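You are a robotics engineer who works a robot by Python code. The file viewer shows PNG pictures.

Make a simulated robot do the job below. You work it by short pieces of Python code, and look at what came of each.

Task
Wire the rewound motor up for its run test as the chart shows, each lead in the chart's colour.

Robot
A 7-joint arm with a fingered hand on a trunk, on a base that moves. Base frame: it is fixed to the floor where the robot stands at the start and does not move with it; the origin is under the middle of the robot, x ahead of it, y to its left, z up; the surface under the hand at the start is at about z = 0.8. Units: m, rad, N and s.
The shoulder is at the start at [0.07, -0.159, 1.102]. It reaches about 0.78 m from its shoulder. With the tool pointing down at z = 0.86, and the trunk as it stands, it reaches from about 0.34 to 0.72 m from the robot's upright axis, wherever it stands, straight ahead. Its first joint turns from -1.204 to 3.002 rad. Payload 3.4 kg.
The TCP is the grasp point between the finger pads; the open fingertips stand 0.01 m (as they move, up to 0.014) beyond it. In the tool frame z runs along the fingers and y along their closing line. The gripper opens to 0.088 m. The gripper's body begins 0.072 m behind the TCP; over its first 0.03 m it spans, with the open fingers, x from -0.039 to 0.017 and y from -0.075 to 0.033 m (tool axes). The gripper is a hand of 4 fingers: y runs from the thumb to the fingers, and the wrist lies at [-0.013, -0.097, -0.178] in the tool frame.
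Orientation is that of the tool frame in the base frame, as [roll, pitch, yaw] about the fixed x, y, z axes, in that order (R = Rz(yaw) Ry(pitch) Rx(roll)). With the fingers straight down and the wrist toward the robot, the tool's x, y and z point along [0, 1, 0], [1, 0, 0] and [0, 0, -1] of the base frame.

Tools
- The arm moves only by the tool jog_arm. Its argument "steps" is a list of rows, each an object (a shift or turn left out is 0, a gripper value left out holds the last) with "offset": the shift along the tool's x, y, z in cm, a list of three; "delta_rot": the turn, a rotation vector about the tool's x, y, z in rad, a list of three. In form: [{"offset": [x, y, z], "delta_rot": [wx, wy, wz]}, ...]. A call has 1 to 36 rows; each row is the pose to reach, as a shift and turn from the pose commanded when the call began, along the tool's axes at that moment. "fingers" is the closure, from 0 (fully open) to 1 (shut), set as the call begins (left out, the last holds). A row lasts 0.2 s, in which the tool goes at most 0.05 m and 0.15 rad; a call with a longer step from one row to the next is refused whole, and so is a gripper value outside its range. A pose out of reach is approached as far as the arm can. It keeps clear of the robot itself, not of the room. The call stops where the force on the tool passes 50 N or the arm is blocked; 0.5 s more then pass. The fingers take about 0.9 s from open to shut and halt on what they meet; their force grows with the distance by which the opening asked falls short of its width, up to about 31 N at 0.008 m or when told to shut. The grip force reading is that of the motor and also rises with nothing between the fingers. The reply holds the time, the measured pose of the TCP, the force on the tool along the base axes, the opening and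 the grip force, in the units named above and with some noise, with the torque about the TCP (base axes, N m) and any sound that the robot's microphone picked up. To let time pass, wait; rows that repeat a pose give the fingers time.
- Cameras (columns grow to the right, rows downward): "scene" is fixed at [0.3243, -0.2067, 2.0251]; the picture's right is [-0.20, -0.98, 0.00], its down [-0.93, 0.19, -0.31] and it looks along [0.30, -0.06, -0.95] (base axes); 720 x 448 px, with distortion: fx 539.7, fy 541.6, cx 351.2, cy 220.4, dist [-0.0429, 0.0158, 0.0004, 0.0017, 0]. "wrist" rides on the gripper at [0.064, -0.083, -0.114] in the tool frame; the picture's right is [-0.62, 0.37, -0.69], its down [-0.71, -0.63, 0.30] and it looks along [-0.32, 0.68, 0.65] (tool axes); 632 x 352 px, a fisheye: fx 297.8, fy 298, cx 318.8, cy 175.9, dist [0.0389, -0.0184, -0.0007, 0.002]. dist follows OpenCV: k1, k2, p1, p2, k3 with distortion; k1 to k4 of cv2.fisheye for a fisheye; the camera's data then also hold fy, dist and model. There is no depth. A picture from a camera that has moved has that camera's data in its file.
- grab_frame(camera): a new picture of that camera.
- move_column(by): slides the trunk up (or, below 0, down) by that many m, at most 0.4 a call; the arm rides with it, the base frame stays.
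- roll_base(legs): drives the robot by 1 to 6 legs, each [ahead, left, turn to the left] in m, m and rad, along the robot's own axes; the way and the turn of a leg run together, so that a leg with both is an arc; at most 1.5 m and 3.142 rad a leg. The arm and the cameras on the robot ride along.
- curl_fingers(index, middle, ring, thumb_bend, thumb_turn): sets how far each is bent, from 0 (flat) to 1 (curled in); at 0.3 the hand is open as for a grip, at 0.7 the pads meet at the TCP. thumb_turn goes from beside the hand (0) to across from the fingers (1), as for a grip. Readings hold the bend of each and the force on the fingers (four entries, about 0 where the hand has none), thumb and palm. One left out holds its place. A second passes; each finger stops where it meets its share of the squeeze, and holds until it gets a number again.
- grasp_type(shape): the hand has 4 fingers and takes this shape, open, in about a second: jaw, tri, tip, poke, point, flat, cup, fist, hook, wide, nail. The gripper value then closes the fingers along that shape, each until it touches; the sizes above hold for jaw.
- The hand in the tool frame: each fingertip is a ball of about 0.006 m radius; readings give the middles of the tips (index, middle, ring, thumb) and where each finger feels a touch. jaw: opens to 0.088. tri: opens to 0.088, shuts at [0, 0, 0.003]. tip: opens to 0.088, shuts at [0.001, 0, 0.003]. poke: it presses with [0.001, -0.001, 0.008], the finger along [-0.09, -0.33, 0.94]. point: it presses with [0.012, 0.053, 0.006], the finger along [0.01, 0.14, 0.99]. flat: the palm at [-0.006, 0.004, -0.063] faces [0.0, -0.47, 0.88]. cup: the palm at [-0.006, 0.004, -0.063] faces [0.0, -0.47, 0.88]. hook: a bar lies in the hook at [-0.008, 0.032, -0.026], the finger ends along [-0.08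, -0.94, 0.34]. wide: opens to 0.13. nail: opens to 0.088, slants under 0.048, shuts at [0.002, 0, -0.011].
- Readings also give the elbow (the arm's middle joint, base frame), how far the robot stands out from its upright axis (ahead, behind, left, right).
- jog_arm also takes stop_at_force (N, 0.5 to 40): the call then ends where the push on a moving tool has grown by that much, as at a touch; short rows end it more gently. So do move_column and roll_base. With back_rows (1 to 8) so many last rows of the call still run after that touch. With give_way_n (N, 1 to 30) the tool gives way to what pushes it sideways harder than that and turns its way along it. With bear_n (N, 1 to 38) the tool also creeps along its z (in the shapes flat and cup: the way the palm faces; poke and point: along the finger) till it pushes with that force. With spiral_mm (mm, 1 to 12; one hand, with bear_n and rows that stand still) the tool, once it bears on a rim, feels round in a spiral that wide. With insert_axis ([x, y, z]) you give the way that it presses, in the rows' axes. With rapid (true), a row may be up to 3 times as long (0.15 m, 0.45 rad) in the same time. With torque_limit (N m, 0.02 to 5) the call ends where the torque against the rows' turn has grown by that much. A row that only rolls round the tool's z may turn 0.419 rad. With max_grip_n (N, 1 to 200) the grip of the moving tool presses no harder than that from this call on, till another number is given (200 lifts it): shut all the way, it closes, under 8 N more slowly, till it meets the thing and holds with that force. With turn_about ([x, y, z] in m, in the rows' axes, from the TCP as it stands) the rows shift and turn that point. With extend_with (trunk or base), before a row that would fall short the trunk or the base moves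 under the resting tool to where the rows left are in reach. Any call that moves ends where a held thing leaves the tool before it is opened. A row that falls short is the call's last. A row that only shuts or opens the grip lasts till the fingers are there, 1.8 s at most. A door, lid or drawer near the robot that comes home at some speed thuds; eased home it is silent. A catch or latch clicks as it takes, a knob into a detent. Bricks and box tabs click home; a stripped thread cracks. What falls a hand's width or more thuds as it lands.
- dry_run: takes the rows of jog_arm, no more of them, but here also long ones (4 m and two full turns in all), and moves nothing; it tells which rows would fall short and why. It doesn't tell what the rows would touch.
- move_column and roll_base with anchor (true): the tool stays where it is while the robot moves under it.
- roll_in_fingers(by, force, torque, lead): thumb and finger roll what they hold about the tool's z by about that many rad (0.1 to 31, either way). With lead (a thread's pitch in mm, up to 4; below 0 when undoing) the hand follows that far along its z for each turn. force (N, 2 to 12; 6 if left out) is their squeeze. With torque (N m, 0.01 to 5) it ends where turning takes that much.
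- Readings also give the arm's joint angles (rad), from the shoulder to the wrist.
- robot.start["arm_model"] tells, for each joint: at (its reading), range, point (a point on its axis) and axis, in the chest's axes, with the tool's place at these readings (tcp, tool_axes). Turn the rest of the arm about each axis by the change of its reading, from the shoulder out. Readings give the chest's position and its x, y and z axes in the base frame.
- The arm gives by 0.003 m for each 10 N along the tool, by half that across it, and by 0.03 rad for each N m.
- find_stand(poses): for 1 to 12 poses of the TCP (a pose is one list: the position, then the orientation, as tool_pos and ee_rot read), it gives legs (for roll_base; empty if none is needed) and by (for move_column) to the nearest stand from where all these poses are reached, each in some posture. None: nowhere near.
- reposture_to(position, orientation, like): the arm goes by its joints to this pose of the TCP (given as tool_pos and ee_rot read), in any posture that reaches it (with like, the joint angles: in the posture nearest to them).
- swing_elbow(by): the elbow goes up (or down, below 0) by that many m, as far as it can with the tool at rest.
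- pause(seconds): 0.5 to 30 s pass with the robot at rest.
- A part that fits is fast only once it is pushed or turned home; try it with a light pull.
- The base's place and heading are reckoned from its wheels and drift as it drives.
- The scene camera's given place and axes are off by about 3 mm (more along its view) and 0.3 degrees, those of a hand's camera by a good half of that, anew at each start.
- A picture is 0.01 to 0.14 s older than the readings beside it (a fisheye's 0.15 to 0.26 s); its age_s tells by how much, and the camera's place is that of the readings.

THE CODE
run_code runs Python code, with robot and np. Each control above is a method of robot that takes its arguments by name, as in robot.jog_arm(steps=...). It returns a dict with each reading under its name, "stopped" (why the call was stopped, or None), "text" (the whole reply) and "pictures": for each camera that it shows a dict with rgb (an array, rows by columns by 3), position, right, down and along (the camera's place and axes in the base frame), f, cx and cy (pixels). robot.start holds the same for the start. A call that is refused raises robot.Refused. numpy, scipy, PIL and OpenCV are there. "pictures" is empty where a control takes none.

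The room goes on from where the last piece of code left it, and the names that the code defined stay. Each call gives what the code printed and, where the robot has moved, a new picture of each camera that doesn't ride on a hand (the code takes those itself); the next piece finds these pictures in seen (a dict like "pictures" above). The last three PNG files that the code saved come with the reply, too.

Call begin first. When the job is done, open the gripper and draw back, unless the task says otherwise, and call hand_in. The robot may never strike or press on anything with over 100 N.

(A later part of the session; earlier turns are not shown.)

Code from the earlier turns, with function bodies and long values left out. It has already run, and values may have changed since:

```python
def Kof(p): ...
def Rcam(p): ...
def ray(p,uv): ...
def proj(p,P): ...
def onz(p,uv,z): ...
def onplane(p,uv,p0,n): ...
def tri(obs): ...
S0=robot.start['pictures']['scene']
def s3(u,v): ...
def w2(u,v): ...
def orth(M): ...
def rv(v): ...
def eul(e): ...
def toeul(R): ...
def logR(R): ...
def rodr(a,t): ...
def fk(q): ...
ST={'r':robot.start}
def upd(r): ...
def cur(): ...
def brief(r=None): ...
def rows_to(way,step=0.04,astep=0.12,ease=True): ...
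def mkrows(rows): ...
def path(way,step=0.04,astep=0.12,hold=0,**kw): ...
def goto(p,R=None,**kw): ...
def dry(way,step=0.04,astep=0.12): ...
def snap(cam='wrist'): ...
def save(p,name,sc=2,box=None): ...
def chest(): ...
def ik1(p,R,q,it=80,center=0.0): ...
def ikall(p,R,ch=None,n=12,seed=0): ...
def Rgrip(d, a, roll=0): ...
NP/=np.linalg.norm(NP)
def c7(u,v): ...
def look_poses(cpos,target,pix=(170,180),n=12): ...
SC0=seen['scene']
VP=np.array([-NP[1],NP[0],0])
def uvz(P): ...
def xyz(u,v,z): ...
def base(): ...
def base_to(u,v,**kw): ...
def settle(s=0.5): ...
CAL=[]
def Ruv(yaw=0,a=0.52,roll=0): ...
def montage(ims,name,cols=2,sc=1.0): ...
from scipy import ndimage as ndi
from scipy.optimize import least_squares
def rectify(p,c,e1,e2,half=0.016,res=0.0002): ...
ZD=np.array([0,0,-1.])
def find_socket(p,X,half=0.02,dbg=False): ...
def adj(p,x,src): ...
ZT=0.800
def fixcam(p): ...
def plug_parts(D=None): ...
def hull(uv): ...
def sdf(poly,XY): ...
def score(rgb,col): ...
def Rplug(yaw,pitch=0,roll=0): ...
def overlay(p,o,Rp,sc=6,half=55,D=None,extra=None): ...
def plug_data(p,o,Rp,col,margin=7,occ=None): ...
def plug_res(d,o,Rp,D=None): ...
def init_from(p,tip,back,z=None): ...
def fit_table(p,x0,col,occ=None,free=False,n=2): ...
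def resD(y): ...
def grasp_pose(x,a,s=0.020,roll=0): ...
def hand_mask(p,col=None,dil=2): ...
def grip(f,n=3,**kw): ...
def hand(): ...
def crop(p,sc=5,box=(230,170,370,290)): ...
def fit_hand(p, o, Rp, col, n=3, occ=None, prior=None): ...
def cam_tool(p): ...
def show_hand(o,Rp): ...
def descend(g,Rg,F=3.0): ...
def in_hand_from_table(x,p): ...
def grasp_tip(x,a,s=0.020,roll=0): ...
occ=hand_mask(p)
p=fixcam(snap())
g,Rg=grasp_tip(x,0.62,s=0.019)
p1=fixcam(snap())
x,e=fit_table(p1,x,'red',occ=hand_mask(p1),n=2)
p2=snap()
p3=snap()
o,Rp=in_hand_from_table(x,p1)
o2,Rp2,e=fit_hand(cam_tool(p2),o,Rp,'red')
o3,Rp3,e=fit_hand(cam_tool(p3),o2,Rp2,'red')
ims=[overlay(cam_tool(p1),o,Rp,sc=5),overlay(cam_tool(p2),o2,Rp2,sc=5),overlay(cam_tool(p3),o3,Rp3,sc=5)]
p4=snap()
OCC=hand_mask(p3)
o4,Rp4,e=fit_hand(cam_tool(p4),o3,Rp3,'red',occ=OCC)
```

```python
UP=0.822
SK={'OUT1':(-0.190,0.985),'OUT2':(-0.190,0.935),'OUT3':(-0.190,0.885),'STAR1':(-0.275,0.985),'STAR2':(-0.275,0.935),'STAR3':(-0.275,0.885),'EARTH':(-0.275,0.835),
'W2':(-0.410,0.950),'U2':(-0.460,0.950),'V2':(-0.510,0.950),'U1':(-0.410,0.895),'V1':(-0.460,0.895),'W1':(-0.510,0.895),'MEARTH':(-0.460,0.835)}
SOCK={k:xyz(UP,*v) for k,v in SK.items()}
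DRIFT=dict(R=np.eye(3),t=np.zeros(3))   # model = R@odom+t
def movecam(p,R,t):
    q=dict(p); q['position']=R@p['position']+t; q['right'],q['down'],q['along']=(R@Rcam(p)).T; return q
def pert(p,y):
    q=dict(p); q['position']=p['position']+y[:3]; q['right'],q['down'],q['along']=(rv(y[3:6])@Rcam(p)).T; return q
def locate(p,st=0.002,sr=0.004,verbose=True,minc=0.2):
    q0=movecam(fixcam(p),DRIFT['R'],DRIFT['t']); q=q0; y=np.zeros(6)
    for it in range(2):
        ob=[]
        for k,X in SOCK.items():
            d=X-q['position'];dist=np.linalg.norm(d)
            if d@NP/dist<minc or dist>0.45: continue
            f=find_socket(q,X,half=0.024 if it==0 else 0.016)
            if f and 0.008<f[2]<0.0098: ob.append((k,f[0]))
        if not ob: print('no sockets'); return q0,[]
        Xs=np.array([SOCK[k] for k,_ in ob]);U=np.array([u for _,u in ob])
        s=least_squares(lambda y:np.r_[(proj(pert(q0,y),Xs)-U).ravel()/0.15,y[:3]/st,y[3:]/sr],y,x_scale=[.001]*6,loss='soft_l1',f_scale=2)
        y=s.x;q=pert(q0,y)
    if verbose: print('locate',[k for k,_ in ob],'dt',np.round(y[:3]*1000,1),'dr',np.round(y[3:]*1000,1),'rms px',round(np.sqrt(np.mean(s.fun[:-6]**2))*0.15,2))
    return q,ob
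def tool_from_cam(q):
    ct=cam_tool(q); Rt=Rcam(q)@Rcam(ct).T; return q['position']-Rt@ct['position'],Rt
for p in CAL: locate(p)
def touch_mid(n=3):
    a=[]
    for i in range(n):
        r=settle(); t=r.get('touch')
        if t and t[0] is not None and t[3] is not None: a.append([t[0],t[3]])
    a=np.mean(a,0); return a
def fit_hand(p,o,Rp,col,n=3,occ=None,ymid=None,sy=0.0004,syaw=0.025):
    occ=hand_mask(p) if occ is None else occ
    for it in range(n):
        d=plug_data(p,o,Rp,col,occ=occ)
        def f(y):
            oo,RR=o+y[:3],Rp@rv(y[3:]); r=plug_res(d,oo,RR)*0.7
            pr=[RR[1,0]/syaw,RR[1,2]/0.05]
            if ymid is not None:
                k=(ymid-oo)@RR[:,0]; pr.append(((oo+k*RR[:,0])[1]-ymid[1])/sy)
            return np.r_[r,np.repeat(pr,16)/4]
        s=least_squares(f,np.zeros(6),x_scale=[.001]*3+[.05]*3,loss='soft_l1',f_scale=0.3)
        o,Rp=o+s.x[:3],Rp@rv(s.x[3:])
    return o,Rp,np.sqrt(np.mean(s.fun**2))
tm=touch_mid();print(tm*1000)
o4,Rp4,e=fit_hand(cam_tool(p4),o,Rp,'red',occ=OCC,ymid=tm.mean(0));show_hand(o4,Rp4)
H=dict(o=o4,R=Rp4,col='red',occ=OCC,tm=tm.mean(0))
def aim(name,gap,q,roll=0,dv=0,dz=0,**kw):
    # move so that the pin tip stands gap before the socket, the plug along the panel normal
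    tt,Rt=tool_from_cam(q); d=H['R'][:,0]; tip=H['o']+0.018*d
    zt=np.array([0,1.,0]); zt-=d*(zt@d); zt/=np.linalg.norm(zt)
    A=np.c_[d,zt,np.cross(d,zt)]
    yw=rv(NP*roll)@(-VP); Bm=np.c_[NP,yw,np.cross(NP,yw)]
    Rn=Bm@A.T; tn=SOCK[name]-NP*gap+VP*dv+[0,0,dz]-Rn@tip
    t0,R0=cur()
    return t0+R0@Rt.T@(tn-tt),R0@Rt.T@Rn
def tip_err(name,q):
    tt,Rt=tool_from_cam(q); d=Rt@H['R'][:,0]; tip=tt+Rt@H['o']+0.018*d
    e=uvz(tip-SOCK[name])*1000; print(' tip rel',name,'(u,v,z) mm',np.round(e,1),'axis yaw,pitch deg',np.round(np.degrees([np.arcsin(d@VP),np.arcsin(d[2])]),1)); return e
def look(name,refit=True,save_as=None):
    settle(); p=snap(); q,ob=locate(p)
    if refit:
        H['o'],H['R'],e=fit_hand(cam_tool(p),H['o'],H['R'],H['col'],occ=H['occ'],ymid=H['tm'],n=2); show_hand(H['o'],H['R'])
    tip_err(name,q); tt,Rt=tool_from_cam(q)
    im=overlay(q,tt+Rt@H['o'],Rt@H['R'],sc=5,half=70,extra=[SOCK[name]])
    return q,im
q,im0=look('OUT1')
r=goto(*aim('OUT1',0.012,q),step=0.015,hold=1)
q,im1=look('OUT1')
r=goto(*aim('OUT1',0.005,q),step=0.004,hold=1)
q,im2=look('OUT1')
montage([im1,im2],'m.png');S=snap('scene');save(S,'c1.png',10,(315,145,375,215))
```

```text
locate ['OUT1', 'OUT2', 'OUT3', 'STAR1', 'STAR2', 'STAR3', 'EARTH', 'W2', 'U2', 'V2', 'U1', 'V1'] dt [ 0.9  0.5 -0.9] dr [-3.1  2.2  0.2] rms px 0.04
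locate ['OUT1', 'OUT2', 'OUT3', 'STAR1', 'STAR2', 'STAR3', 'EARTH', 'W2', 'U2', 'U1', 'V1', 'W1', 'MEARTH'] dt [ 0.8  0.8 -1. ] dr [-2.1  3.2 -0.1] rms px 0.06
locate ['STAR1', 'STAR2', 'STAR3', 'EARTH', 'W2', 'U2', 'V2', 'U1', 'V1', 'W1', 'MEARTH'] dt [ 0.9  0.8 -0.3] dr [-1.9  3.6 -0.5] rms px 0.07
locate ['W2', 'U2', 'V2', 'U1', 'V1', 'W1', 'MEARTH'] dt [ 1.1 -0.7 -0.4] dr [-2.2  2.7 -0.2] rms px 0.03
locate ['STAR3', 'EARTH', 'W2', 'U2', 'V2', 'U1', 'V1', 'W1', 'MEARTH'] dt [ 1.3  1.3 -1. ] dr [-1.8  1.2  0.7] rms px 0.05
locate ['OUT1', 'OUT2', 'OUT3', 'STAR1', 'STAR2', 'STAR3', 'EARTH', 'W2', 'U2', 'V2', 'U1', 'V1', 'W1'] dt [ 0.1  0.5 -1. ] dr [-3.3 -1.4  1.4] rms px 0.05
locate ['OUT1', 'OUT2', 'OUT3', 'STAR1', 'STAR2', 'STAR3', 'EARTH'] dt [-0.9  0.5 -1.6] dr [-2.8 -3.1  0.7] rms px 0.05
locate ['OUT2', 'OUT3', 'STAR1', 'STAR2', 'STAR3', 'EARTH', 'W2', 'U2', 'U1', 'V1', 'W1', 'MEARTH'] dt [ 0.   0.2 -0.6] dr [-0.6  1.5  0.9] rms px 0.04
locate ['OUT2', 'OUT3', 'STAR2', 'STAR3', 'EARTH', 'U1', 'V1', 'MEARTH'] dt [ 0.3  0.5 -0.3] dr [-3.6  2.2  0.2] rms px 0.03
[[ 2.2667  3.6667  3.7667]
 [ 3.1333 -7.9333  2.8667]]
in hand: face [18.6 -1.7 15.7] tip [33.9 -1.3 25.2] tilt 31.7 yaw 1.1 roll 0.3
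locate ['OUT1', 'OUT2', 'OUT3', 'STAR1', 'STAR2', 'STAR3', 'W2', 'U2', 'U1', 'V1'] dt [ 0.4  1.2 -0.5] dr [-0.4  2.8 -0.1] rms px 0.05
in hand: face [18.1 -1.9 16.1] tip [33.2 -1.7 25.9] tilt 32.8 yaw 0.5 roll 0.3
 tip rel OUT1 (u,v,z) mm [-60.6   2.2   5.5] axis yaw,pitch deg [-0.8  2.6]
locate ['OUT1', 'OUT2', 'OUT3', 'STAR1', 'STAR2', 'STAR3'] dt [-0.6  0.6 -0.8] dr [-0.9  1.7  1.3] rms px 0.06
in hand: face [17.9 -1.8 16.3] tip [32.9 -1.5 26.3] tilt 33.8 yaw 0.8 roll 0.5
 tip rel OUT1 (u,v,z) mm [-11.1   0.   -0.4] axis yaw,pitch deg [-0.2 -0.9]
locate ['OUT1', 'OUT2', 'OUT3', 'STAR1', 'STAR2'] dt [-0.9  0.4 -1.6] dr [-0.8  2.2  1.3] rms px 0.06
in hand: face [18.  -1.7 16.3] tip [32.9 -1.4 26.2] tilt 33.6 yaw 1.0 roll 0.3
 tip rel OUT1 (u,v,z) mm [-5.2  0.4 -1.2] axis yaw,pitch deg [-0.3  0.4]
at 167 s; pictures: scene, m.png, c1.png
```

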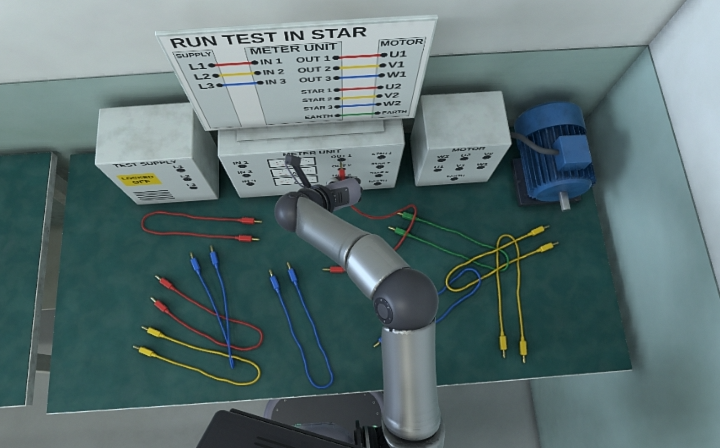

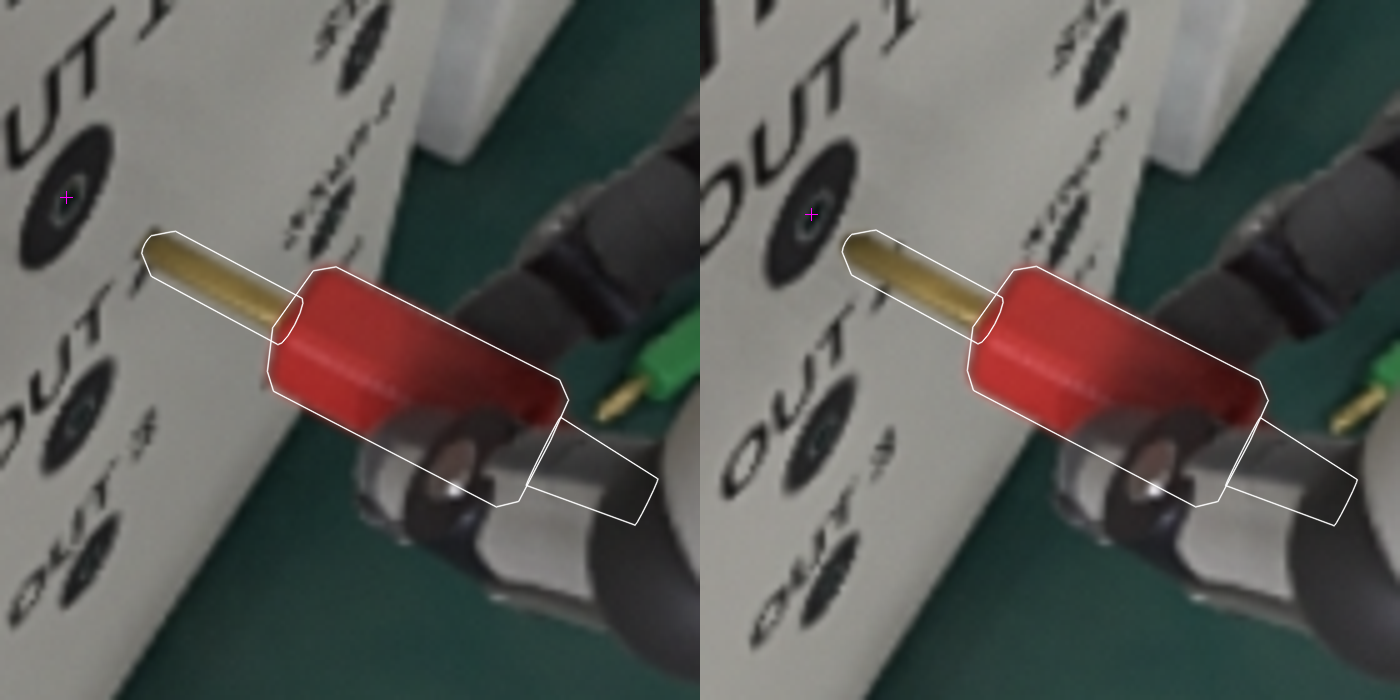

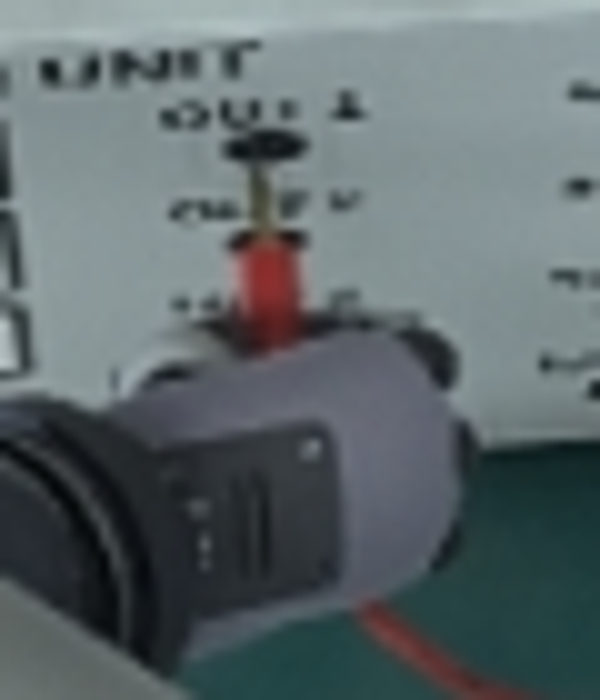

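```python
def shift(du=0,dv=0,dz=0,n=1,hold=0,**kw):
    t,R=cur(); d=R.T@(DRIFT['R'].T@xyz(du,dv,dz))*100
    rows=[{'offset':[float(a) for a in d*(i+1)/n]} for i in range(n)]; rows+=[rows[-1]]*hold
    return upd(robot.jog_arm(steps=rows,**kw))
def status(tag=''):
    r=ST['r']; F=np.array(r.get('mean force') or r['contact_force'])
    snd=[l for l in r['text'].split('\n') if 'sound' in l or 'click' in l or 'hear' in l]
    print(tag,'TCP',np.round(uvz(r['tool_pos'])*1000,1),'F',np.round(uvz(F),1),'ff',r['finger forces'][0],r['finger forces'][4],'tips',np.round(np.array(r['fingertips'])[[0,3]]*1000,1).tolist(),r['stopped'] or '',snd or '')
status()
shift(0.002,-0.0016,-0.0003,hold=2);status()
ims=[]
for i in range(6):
    shift(0.0015,hold=3);status()
    if i in(1,3,5):
        q,im=look('OUT1');ims.append(im)
    if uvz(ST['r']['mean force'])[0]<-3: break
montage(ims,'m.png',3,0.9);S=snap('scene');save(S,'c1.png',10,(315,145,375,215))
```

```text
TCP [ 776.2 -191.5  988.5] F [-0.2 -0.2  0. ] ff 8.4 8.5 tips [[1.9, 7.0, 3.5], [3.5, -12.2, 2.6]]  
 TCP [ 778.  -194.   988.5] F [ 0.3 -0.1 -0.1] ff 8.6 8.5 tips [[1.9, 7.0, 3.5], [3.5, -12.2, 2.6]]  
 TCP [ 779.2 -195.3  988.8] F [0.3 0.3 0.1] ff 8.5 8.6 tips [[1.9, 7.0, 3.5], [3.5, -12.2, 2.6]]  
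 TCP [ 779.4 -193.9  987.4] F [ 0.4 -0.1 -0.4] ff 8.5 8.6 tips [[1.9, 7.0, 3.5], [3.5, -12.2, 2.6]]  
locate ['OUT2', 'OUT3', 'STAR1', 'STAR2'] dt [ 1.   1.2 -1.5] dr [-1.6  1.5  1.6] rms px 0.04
in hand: face [17.6 -1.4 16.8] tip [32.3 -0.8 27.2] tilt 35.4 yaw 1.8 roll 0.4
 tip rel OUT1 (u,v,z) mm [-0.1 -1.8 -3. ] axis yaw,pitch deg [-1.1 -1.4]
 TCP [ 781.3 -194.4  987.2] F [-0.7 -0.4 -0.3] ff 8.4 8.6 tips [[1.9, 7.0, 3.5], [0.9, -12.1, 1.9]]  
 TCP [ 782.4 -192.6  988.7] F [-2.9 -0.3 -0.3] ff 18.4 19.0 tips [[0.5, 7.9, 3.8], [1.1, -11.1, 2.1]]  
locate ['OUT2', 'OUT3', 'STAR1', 'STAR2'] dt [ 0.4  0.4 -1.3] dr [-1.8  1.4  1.1] rms px 0.03
in hand: face [14.9 -2.1 18. ] tip [28.  -2.  30.2] tilt 43.0 yaw 0.1 roll 0.5
 tip rel OUT1 (u,v,z) mm [ 0.2  0.6 -6.8] axis yaw,pitch deg [ 0.6 -9. ]
at 173 s; pictures: scene, m.png, c1.png
```

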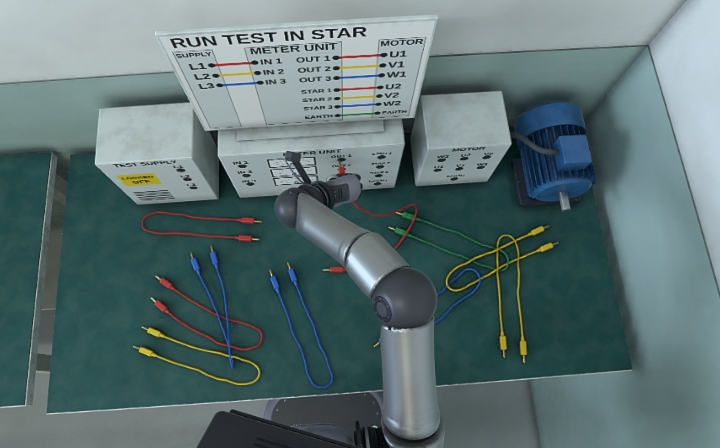

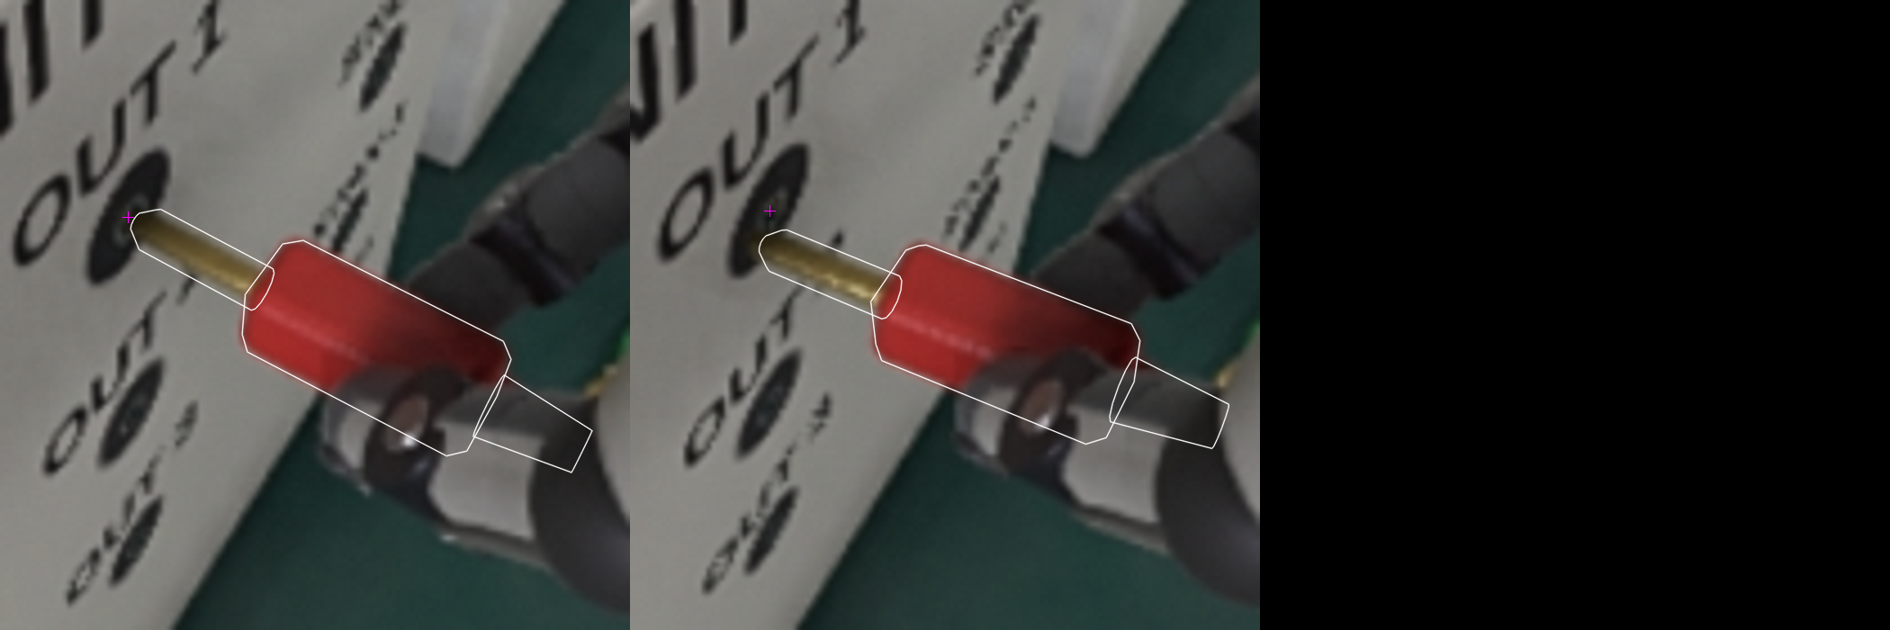

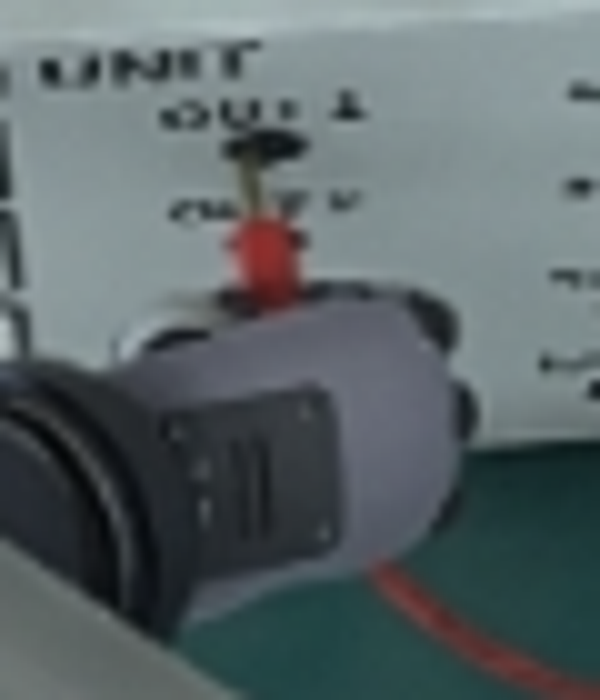

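```python
shift(-0.008,n=2,hold=2);status()
def snap_avg(cam='scene',n=3):
    ps=[snap(cam) for i in range(n)]; p=dict(ps[-1]); p['f32']=np.mean([q['rgb'].astype(float) for q in ps],0); p['rgb']=np.clip(p['f32']+.5,0,255).astype(np.uint8)
    p['nz']=np.std(ps[0]['rgb'].astype(float)-ps[-1]['rgb'])
    return p
S=snap_avg();print('noise',S['nz'])
# calibrate the scene camera on the sockets, in the start picture
def scene_sock(S,X):
    im,g=rectify(S,X,-VP,ZD,0.02,0.0004); return im
SCb=dict(SC0)
def blob(S,uv,rx=6,ry=2.6):
    gr=S['rgb'].astype(float).mean(2); uv=np.array(uv,float)
    for it in range(6):
        x0,y0=int(round(uv[0])),int(round(uv[1])); yy,xx=np.mgrid[y0-5:y0+6,x0-9:x0+10]; P=gr[yy,xx]
        w=np.clip((np.percentile(P,80)-P)/(np.percentile(P,80)-P.min())-0.15,0,None)
        w*=np.clip((1.15-np.hypot((xx-uv[0])/rx,(yy-uv[1])/ry))*5,0,1)
        uv=np.array([(w*xx).sum(),(w*yy).sum()])/w.sum()
    return uv
sp={'OUT1':(1025,479),'OUT2':(1025,508),'OUT3':(1025,534),'STAR1':(1145,471),'STAR2':(1140,500),'STAR3':(1136,526),'EARTH':(1132,551),'W2':(1324,481),'U2':(1393,476),'V2':(1461,471),'U1':(1311,511),'V1':(1377,507),'W1':(1443,502),'MEARTH':(1362,537),'L1':(542,510),'L2':(562,538),'L3':(580,563),'IN1':(727,499),'IN2':(739,526),'IN3':(750,551)}
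SUV={k:blob(S0,s3(*v)) for k,v in sp.items()}
ks=list(SOCK)
s=least_squares(lambda y:np.r_[(proj(pert(S0,y),np.array([SOCK[k] for k in ks]))-np.array([SUV[k] for k in ks])).ravel()/0.1,y[:3]/0.006,y[3:]/0.008],np.zeros(6),x_scale=[.001]*6)
print(s.x,np.round(s.fun[:-6].reshape(-1,2).T*0.1,2))
SCAM=pert(S0,s.x)
def scam(S):
    q=dict(SCAM); q['rgb']=S['rgb']; 
    if 'f32' in S: q['f32']=S['f32']
    return q
for k in('L1','L2','L3','IN1','IN2','IN3'): print(k,uvz(onplane(SCAM,SUV[k],NP*UP,NP)))
q,im=look('OUT1');tt,Rt=tool_from_cam(q)
montage([im,overlay(scam(S),tt+Rt@H['o'],Rt@H['R'],sc=14,half=25,extra=[SOCK['OUT1']])],'m.png')
f=S['f32'];print(np.round((f[158:172,336:348,0]-f[158:172,336:348,2])).astype(int));print(np.round(f[158:172,336:348].mean(2)-SC0['rgb'][158:172,336:348].mean(2)).astype(int))
```

```text
TCP [ 775.2 -195.8  987.6] F [ 0.   0.2 -0.1] ff 8.5 8.4 tips [[0.5, 7.9, 3.8], [4.2, -12.4, 3.6]]  
noise 1.0805312708378576
[-0.0021 -0.0009  0.0056 -0.0105 -0.0009 -0.0014] [[ 0.06 -0.09 -0.02 -0.09  0.01  0.07 -0.03  0.11  0.04 -0.08  0.05 -0.05 -0.05  0.07]
 [ 0.11 -0.08  0.07 -0.01 -0.12 -0.    0.04 -0.09 -0.   -0.01  0.04 -0.02  0.2  -0.14]]
L1 [0.822  0.1487 0.9872]
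L2 [0.822  0.1489 0.9373]
L3 [0.822  0.1484 0.8877]
IN1 [0.822  0.0195 0.985 ]
IN2 [0.822  0.0195 0.9353]
IN3 [0.822  0.0196 0.8865]
locate ['OUT1', 'OUT2', 'OUT3', 'STAR1', 'STAR2'] dt [ 0.6  1.7 -0.2] dr [-2.   1.8  1.1] rms px 0.02
in hand: face [18.1 -0.3 14.9] tip [33.5  1.3 24.2] tilt 31.0 yaw 5.0 roll 0.2
 tip rel OUT1 (u,v,z) mm [-4.7 -4.7  0.8] axis yaw,pitch deg [-4.3  3. ]
[[-13 -12 -10 -10 -10 -10 -10 -10 -11 -13 -14 -16]
 [-14 -12 -10  -9  -9  -9  -9  -9  -9 -11 -14 -16]
 [-14 -12 -11 -10 -10 -10  -9  -8  -8 -10 -13 -16]
 [-15 -14 -13 -12 -12 -11  -9  -6  -5  -8 -12 -14]
 [-16 -15 -15 -14 -14 -12  -9  -4  -1  -5 -10 -14]
 [-16 -15 -15 -15 -15 -13  -8  -1   2  -2 -10 -14]
 [-15 -14 -14 -15 -14 -12  -6   2   4  -1  -9 -13]
 [-14 -13 -13 -14 -13 -11  -5   3   6  -1  -9 -13]
 [-14 -13 -13 -13 -12  -9  -3   6   9   1  -9 -14]
 [-15 -13 -13 -11  -8  -1   9  18  18   7  -5 -12]
 [-15 -14 -12  -8   2  18  33  41  39  27   8  -7]
 [-16 -14 -12  -5  14  41  61  68  65  51  26   1]
 [-16 -15 -12  -3  21  55  79  85  82  67  38   6]
 [-16 -15 -14  -4  23  60  84  90  87  73  42   8]]
[[ -33  -32  -24  -18   -9   -8   -7  -11  -19  -24  -27  -26]
 [ -32  -22   -9   -7   -6   -2   -9   -6   -5  -17  -28  -24]
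 [ -29  -22   -9   -6   -7   -6   -9  -12  -13  -30  -37  -25]
 [ -28  -29  -28  -20  -14  -19  -32  -64  -72  -39  -39  -26]
 [ -26  -26  -25  -28  -26  -30  -35  -79 -106  -44  -37  -28]
 [ -24  -23  -26  -25  -25  -28  -34  -78 -105  -48  -39  -29]
 [ -23  -23  -22  -23  -22  -28  -24  -36  -40  -10  -32  -28]
 [ -18  -14  -17  -21  -14  -23  -23   -2  -16  -23  -32  -28]
 [ -10   -8  -12  -14   -8  -21  -24   -9  -34  -45  -35  -29]
 [ -15  -15  -15  -18  -19  -25  -41  -81  -87  -46  -30  -24]
 [ -13  -14  -10   -6   -7    1   14   24   29   -7  -37  -23]
 [ -15  -12   -6   -7   -2   43   41   32   34  -24  -70  -21]
 [ -15  -14  -12  -10   15   43   10  -36  -50  -87  -93  -14]
 [ -13  -15  -15  -13   -8  -43  -74  -94  -93  -95  -85  -11]]
at 174 s; pictures: scene, m.png
```

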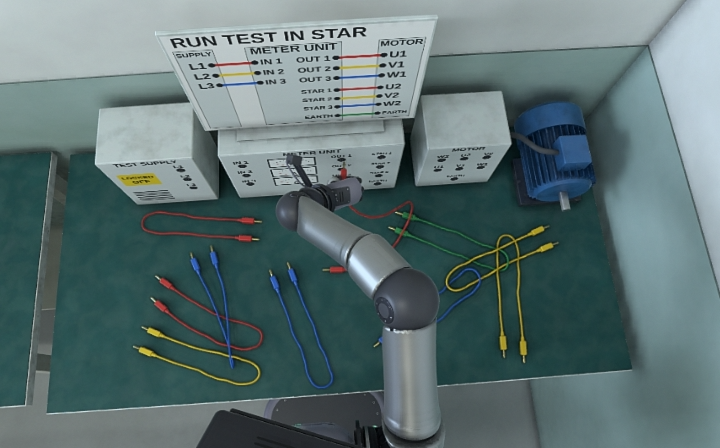

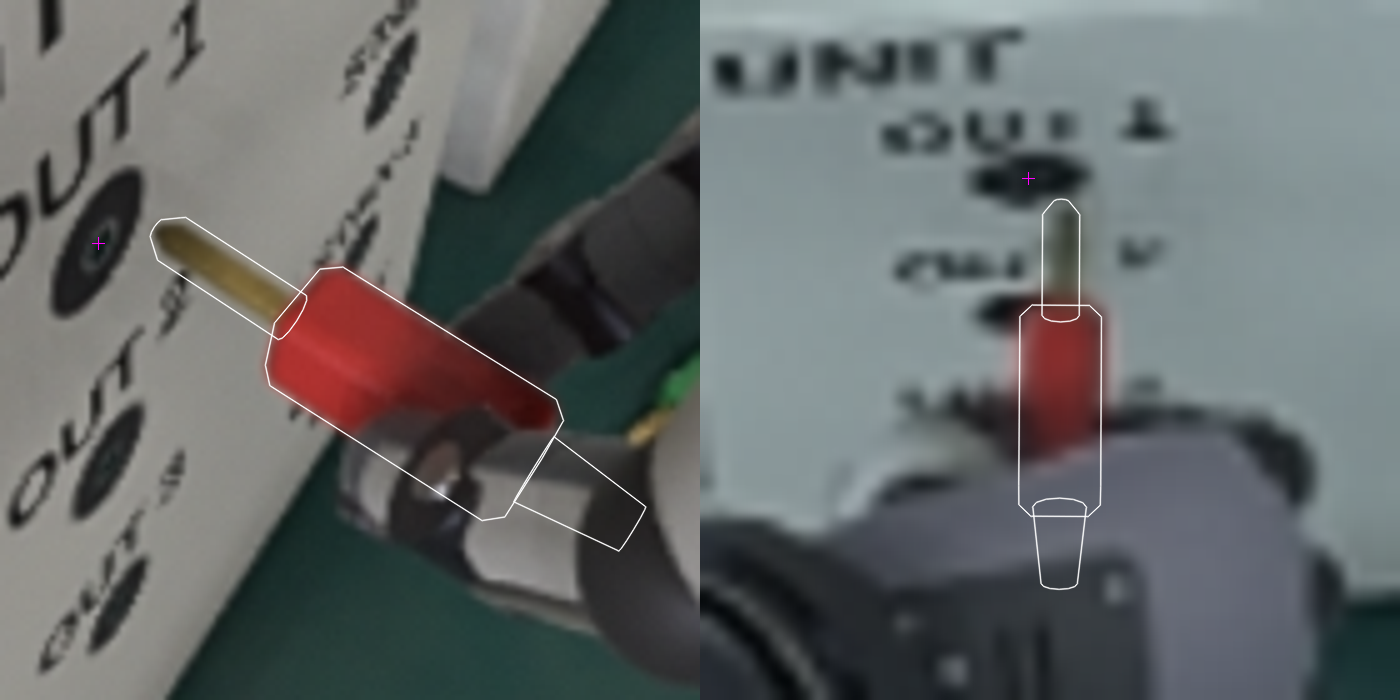

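```python
BG={'rgb':SC0['rgb'].astype(float)}
def scene_stations(S,o,d,col,dbg=False):
    # lateral centre of pin and body in the scene picture
    f=S['f32']; out=[]
    a=proj(SCAM,o+0.015*d);b=proj(SCAM,o-0.01*d); t=(a-b)/np.linalg.norm(a-b); nrm=np.array([-t[1],t[0]])
    rb=(f[...,0]-f[...,2]); 
    cs={'red':f[...,0]-f[...,1],'yellow':0.5*(f[...,0]+f[...,1])-f[...,2],'blue':f[...,2]-f[...,0]*0.5-f[...,1]*0.5,'green':f[...,1]-0.5*f[...,0]-0.5*f[...,2]}[col]
    for xs,img,w in(((0.007,0.014),rb,2.6),((-0.009,-0.003),cs,5.0)):
        cen=np.array([proj(SCAM,o+x*d) for x in np.linspace(*xs,5)]); k=np.arange(-9,9.01,0.25)
        P=cen[:,None,:]+k[None,:,None]*nrm
        pr=ndi.map_coordinates(img,[P[...,1],P[...,0]],order=3).mean(0); c=0
        c=k[np.argmax(np.where(np.abs(k)<3,ndi.gaussian_filter1d(pr,w*1.5),-999))]
        for it in range(5):
            side=(np.abs(k-c)>w)&(np.abs(k-c)<w+2); lo=np.median(pr[side]); amp=pr[np.abs(k-c)<w].max()-lo
            ww=np.clip(pr-lo-0.3*amp,0,0.45*amp if w>3 else None)*(np.abs(k-c)<=w); c=(ww*k).sum()/max(ww.sum(),1e-9)
        out.append((np.mean(xs),cen.mean(0)@nrm+c,amp,c))
    return nrm,out
def fit_joint(q,S,n=2,use_scene=True):
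    p=cam_tool(q); tt,Rt=tool_from_cam(q); o,Rp=H['o'],H['R']; st=[]
    for it in range(n):
        d=plug_data(p,o,Rp,H['col'],occ=H['occ'])
        if use_scene: nrm,st=scene_stations(S,tt+Rt@o,Rt@Rp[:,0],H['col'])
        good=[s for s,thr in zip(st,(7,25)) if s[2]>thr and abs(s[3])<2.5]
        def f(y):
            oo,RR=o+y[:3],Rp@rv(y[3:]); r=plug_res(d,oo,RR)*0.7
            k=(H['tm']-oo)@RR[:,0]
            pr=[RR[1,0]/0.06,RR[1,2]/0.05,((oo+k*RR[:,0])[1]-H['tm'][1])/0.0005]
            for s in good: pr.append((proj(SCAM,tt+Rt@(oo+s[0]*RR[:,0]))@nrm-s[1])/0.08)
            return np.r_[r,np.repeat(pr,64)/8]
        s=least_squares(f,np.zeros(6),x_scale=[.001]*3+[.05]*3,loss='soft_l1',f_scale=0.3)
        o,Rp=o+s.x[:3],Rp@rv(s.x[3:])
    H['o'],H['R']=o,Rp
    print('  scene stations',[(round(s[2]),round(s[3],2)) for s in st],'used',len(good),end=' ');show_hand(o,Rp)
def look(name,use_scene=True):
    r=settle(); t=r.get('touch')
    if t and t[0] is not None and t[3] is not None: H['tm']=0.5*H['tm']+0.25*(np.array(t[0])+np.array(t[3]))
    p=snap_avg('wrist',2); S=snap_avg('scene',3); q,ob=locate(p)
    fit_joint(q,S,use_scene=use_scene)
    H['err']=tip_err(name,q); tt,Rt=tool_from_cam(q)
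    im=np.hstack([overlay(q,tt+Rt@H['o'],Rt@H['R'],sc=4,half=70,extra=[SOCK[name]]),overlay(scam(S),tt+Rt@H['o'],Rt@H['R'],sc=14,half=20,extra=[SOCK[name]])[:,100:460]])
    return q,im
q,im0=look('OUT1')
r=goto(*aim('OUT1',0.004,q),step=0.004,hold=1)
q,im1=look('OUT1')
e=H['err']/1000;shift(-e[0]-0.002,-e[1],-e[2],hold=1)
q,im2=look('OUT1')
montage([im0,im1,im2],'m.png')
```

```text
locate ['OUT1', 'OUT2', 'OUT3', 'STAR1', 'STAR2'] dt [ 0.7  1.6 -0.2] dr [-1.5  2.   1.3] rms px 0.01
  scene stations [(26, np.float64(0.02)), (100, np.float64(-0.03))] used 2 in hand: face [17.3 -2.8 14.6] tip [32.4 -2.9 24.2] tilt 32.6 yaw -0.2 roll 0.0
 tip rel OUT1 (u,v,z) mm [-5.7 -0.5  0.1] axis yaw,pitch deg [0.9 1.4]
locate ['OUT1', 'OUT2', 'OUT3', 'STAR1', 'STAR2'] dt [ 0.5  1.  -1.2] dr [-1.   3.8  1.4] rms px 0.03
  scene stations [(24, np.float64(-0.01)), (99, np.float64(-0.04))] used 2 in hand: face [16.6 -2.9 15.4] tip [31.6 -3.4 25.4] tilt 33.7 yaw -1.4 roll 0.2
 tip rel OUT1 (u,v,z) mm [-5.   1.2 -2.3] axis yaw,pitch deg [ 1.7 -1.3]
locate ['OUT2', 'STAR1'] dt [ 0.3  1.1 -0.6] dr [0.6 1.  2.2] rms px 0.02
  scene stations [(23, np.float64(0.02)), (99, np.float64(-0.06))] used 2 in hand: face [16.5 -2.8 15.5] tip [31.1 -2.9 25.9] tilt 35.5 yaw -0.3 roll 0.0
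 tip rel OUT1 (u,v,z) mm [-2.2 -0.1 -0.7] axis yaw,pitch deg [ 0.6 -2.9]
at 177 s; pictures: scene, m.png
```

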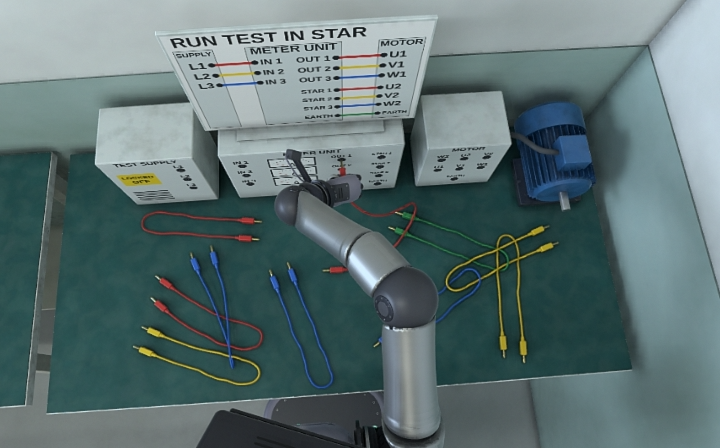

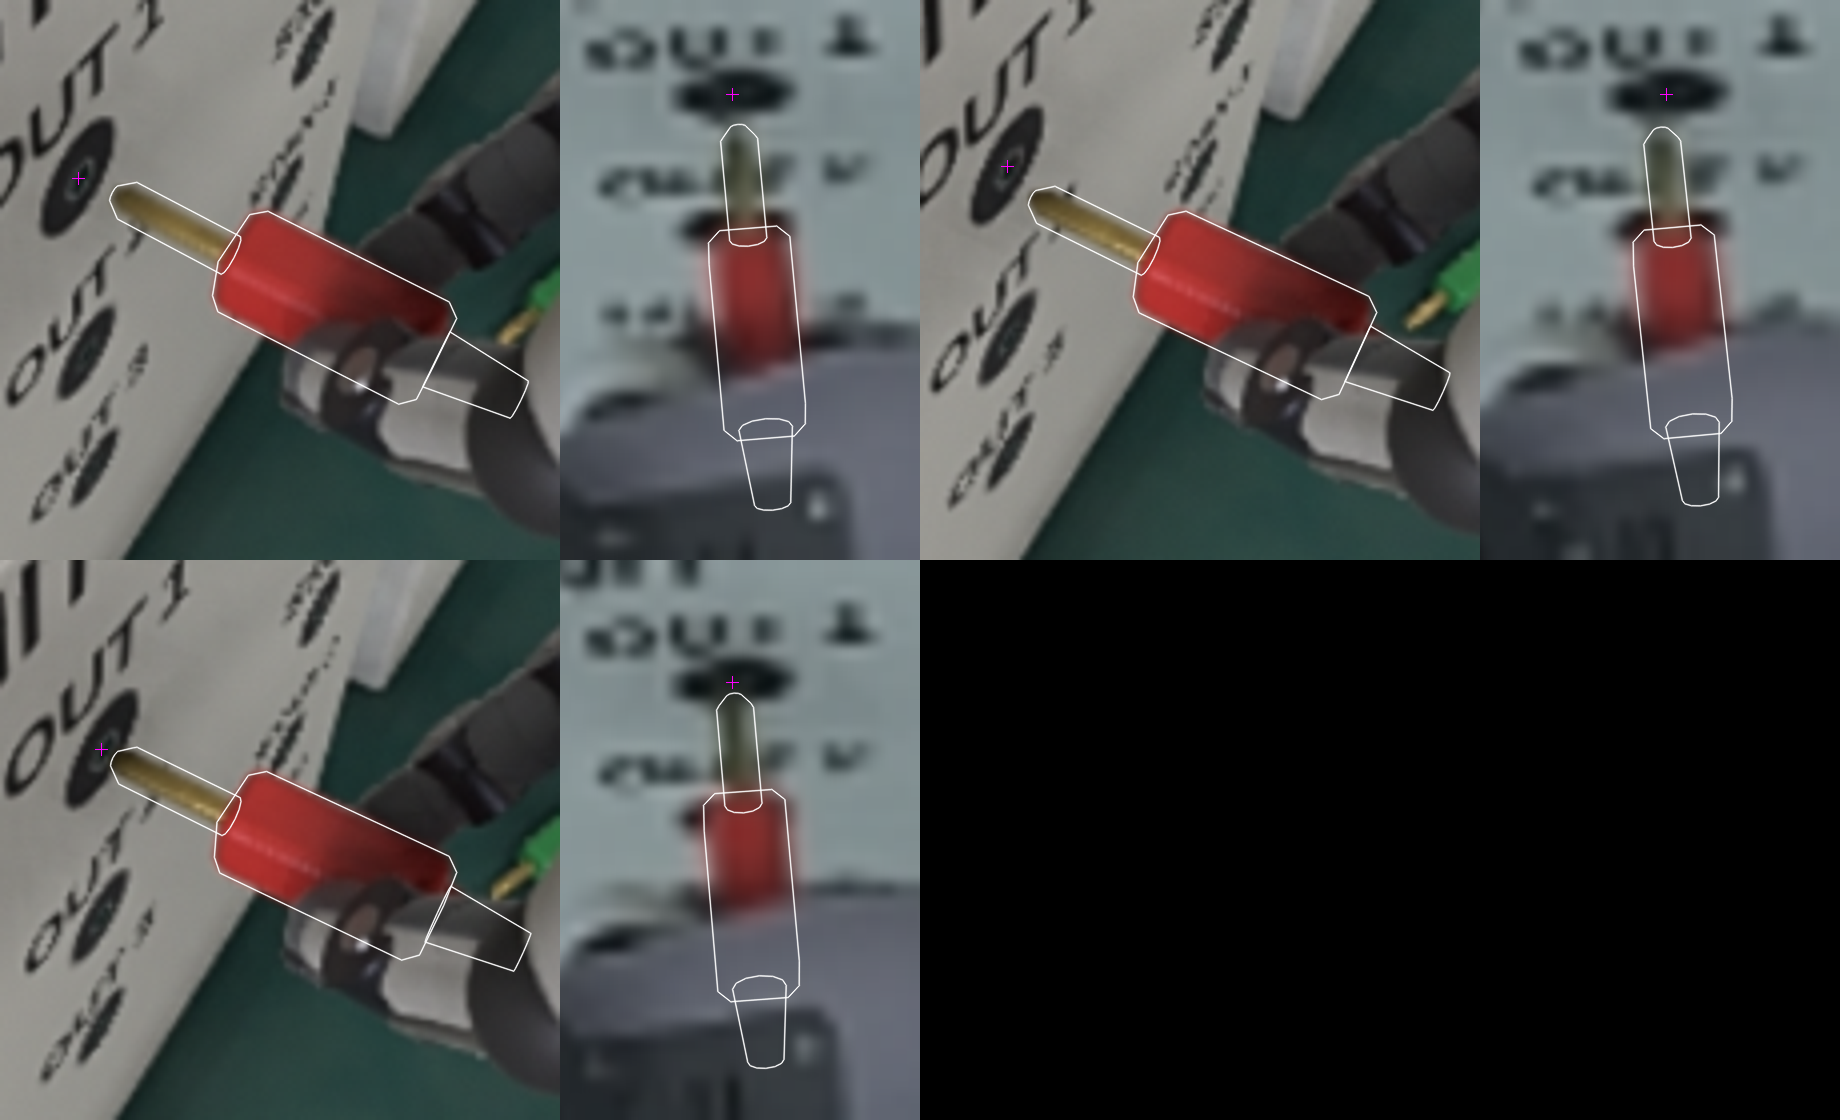

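```python
shift(0.0005,0,0.001);shift(0.005,n=3,hold=1);status()
q,im0=look('OUT1');status()
save(im0,'m.png',1.5)
```

```text
TCP [ 784.7 -193.4  990.8] F [ 0.4 -0.1 -1.2] ff 8.6 8.4 tips [[0.5, 7.9, 3.8], [0.6, -12.2, 2.9]]  
locate ['OUT2', 'STAR1'] dt [ 0.4  0.1 -0.1] dr [-0.2  0.9  2.2] rms px 0.02
  scene stations [(17, np.float64(0.01)), (98, np.float64(-0.06))] used 2 in hand: face [15.6 -2.8 16.3] tip [29.5 -2.7 27.7] tilt 39.4 yaw 0.2 roll 0.1
 tip rel OUT1 (u,v,z) mm [ 2.9 -0.6 -1.4] axis yaw,pitch deg [ 0.1 -6.9]
 TCP [ 784.8 -193.2  990.9] F [-0.3 -0.3 -0.5] ff 8.6 8.4 tips [[0.5, 7.9, 3.8], [0.6, -12.2, 2.9]]
at 179 s; pictures: scene, m.png
```

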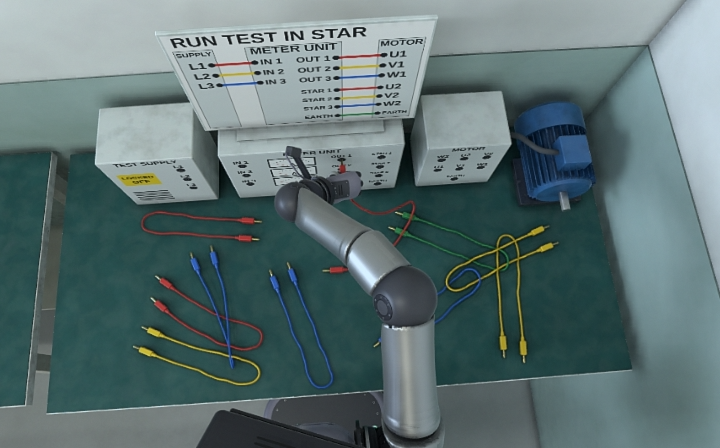

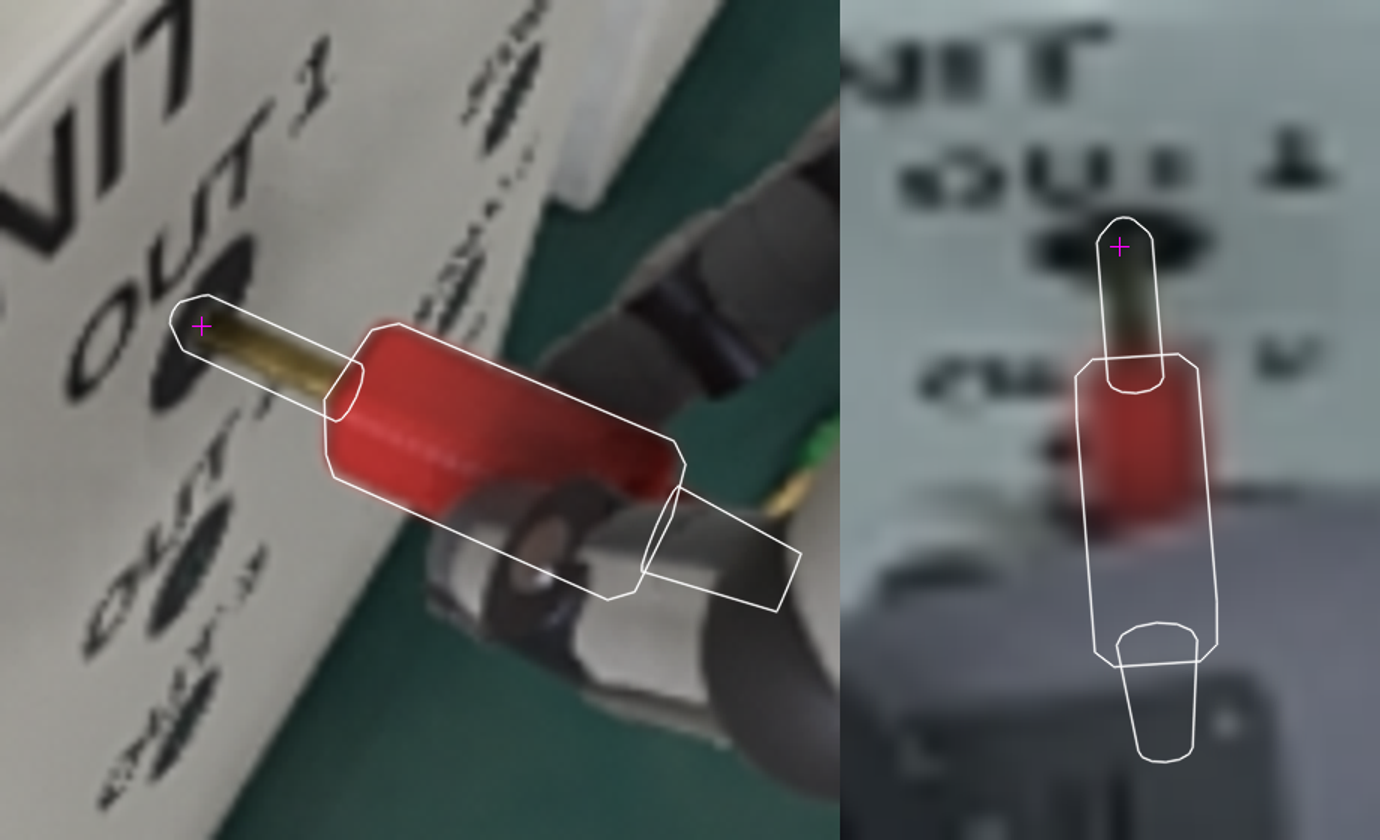

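```python
shift(0.001,0,-0.003,n=2,hold=1);status()
ims=[]
for i in range(4):
    shift(0.003,n=2,hold=2);status()
    q,im=look('OUT1',use_scene=(i<1));ims.append(im)
    if uvz(ST['r']['mean force'])[0]<-8: break
montage(ims,'m.png')
```

```text
TCP [ 785.6 -193.1  989.2] F [-0.6 -0.1  1.3] ff 8.9 8.4 tips [[0.5, 7.9, 3.8], [0.6, -12.2, 2.9]]  
 TCP [ 787.8 -194.1  988.5] F [-2.6 -0.1 -0.1] ff 16.3 16.0 tips [[0.5, 7.9, 3.8], [1.6, -11.5, 2.2]]  
locate ['OUT2'] dt [ 0.1  0.6 -0.3] dr [ 0.6 -0.1  0.1] rms px 0.0
  scene stations [(15, np.float64(0.01)), (96, np.float64(-0.04))] used 2 in hand: face [16.2 -2.3 15.1] tip [30.7 -2.1 25.8] tilt 36.5 yaw 0.8 roll -0.0
 tip rel OUT1 (u,v,z) mm [ 5.5 -0.9 -1.4] axis yaw,pitch deg [-0.6 -3.9]
 TCP [ 792.  -194.1  989.2] F [-3.2 -0.4 -0.6] ff 19.3 19.3 tips [[0.5, 7.9, 3.8], [0.8, -10.7, 1.3]]  
locate ['OUT1'] dt [-0.7  0.9 -0.7] dr [ 0.7  0.5 -0.1] rms px 0.0
  scene stations [] used 0 in hand: face [11.9  2.  21.5] tip [21.4  5.3 36.4] tilt 57.5 yaw 10.5 roll 0.3
 tip rel OUT1 (u,v,z) mm [  7.   -8.4 -15.4] axis yaw,pitch deg [-10.3 -24.5]
 TCP [ 793.4 -194.3  988.4] F [-3.5 -0.2 -0.7] ff 19.3 19.2 tips [[0.5, 7.9, 3.8], [0.8, -10.7, 1.3]]  
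locate ['OUT1'] dt [ 0.1  0.9 -0.5] dr [0.6 0.  0.1] rms px 0.0
  scene stations [] used 0 in hand: face [ 9.2  5.2 25.5] tip [14.8 10.3 41.8] tilt 70.9 yaw 16.5 roll 0.0
 tip rel OUT1 (u,v,z) mm [  6.3 -12.8 -23.2] axis yaw,pitch deg [-16.3 -36.5]
 TCP [ 794.3 -194.2  989.5] F [-8.6 -0.2 -0.9] ff 19.4 19.5 tips [[0.5, 7.9, 3.8], [0.8, -10.7, 1.3]]  
locate ['OUT1'] dt [ 0.4  0.9 -0.5] dr [ 0.6 -0.2  0.2] rms px 0.0
  scene stations [] used 0 in hand: face [ 9.4  4.  23.2] tip [15.3  9.  39.5] tilt 70.2 yaw 16.2 roll 0.0
 tip rel OUT1 (u,v,z) mm [  6.5 -10.9 -20.4] axis yaw,pitch deg [-15.9 -36. ]
at 186 s; pictures: scene, m.png
```

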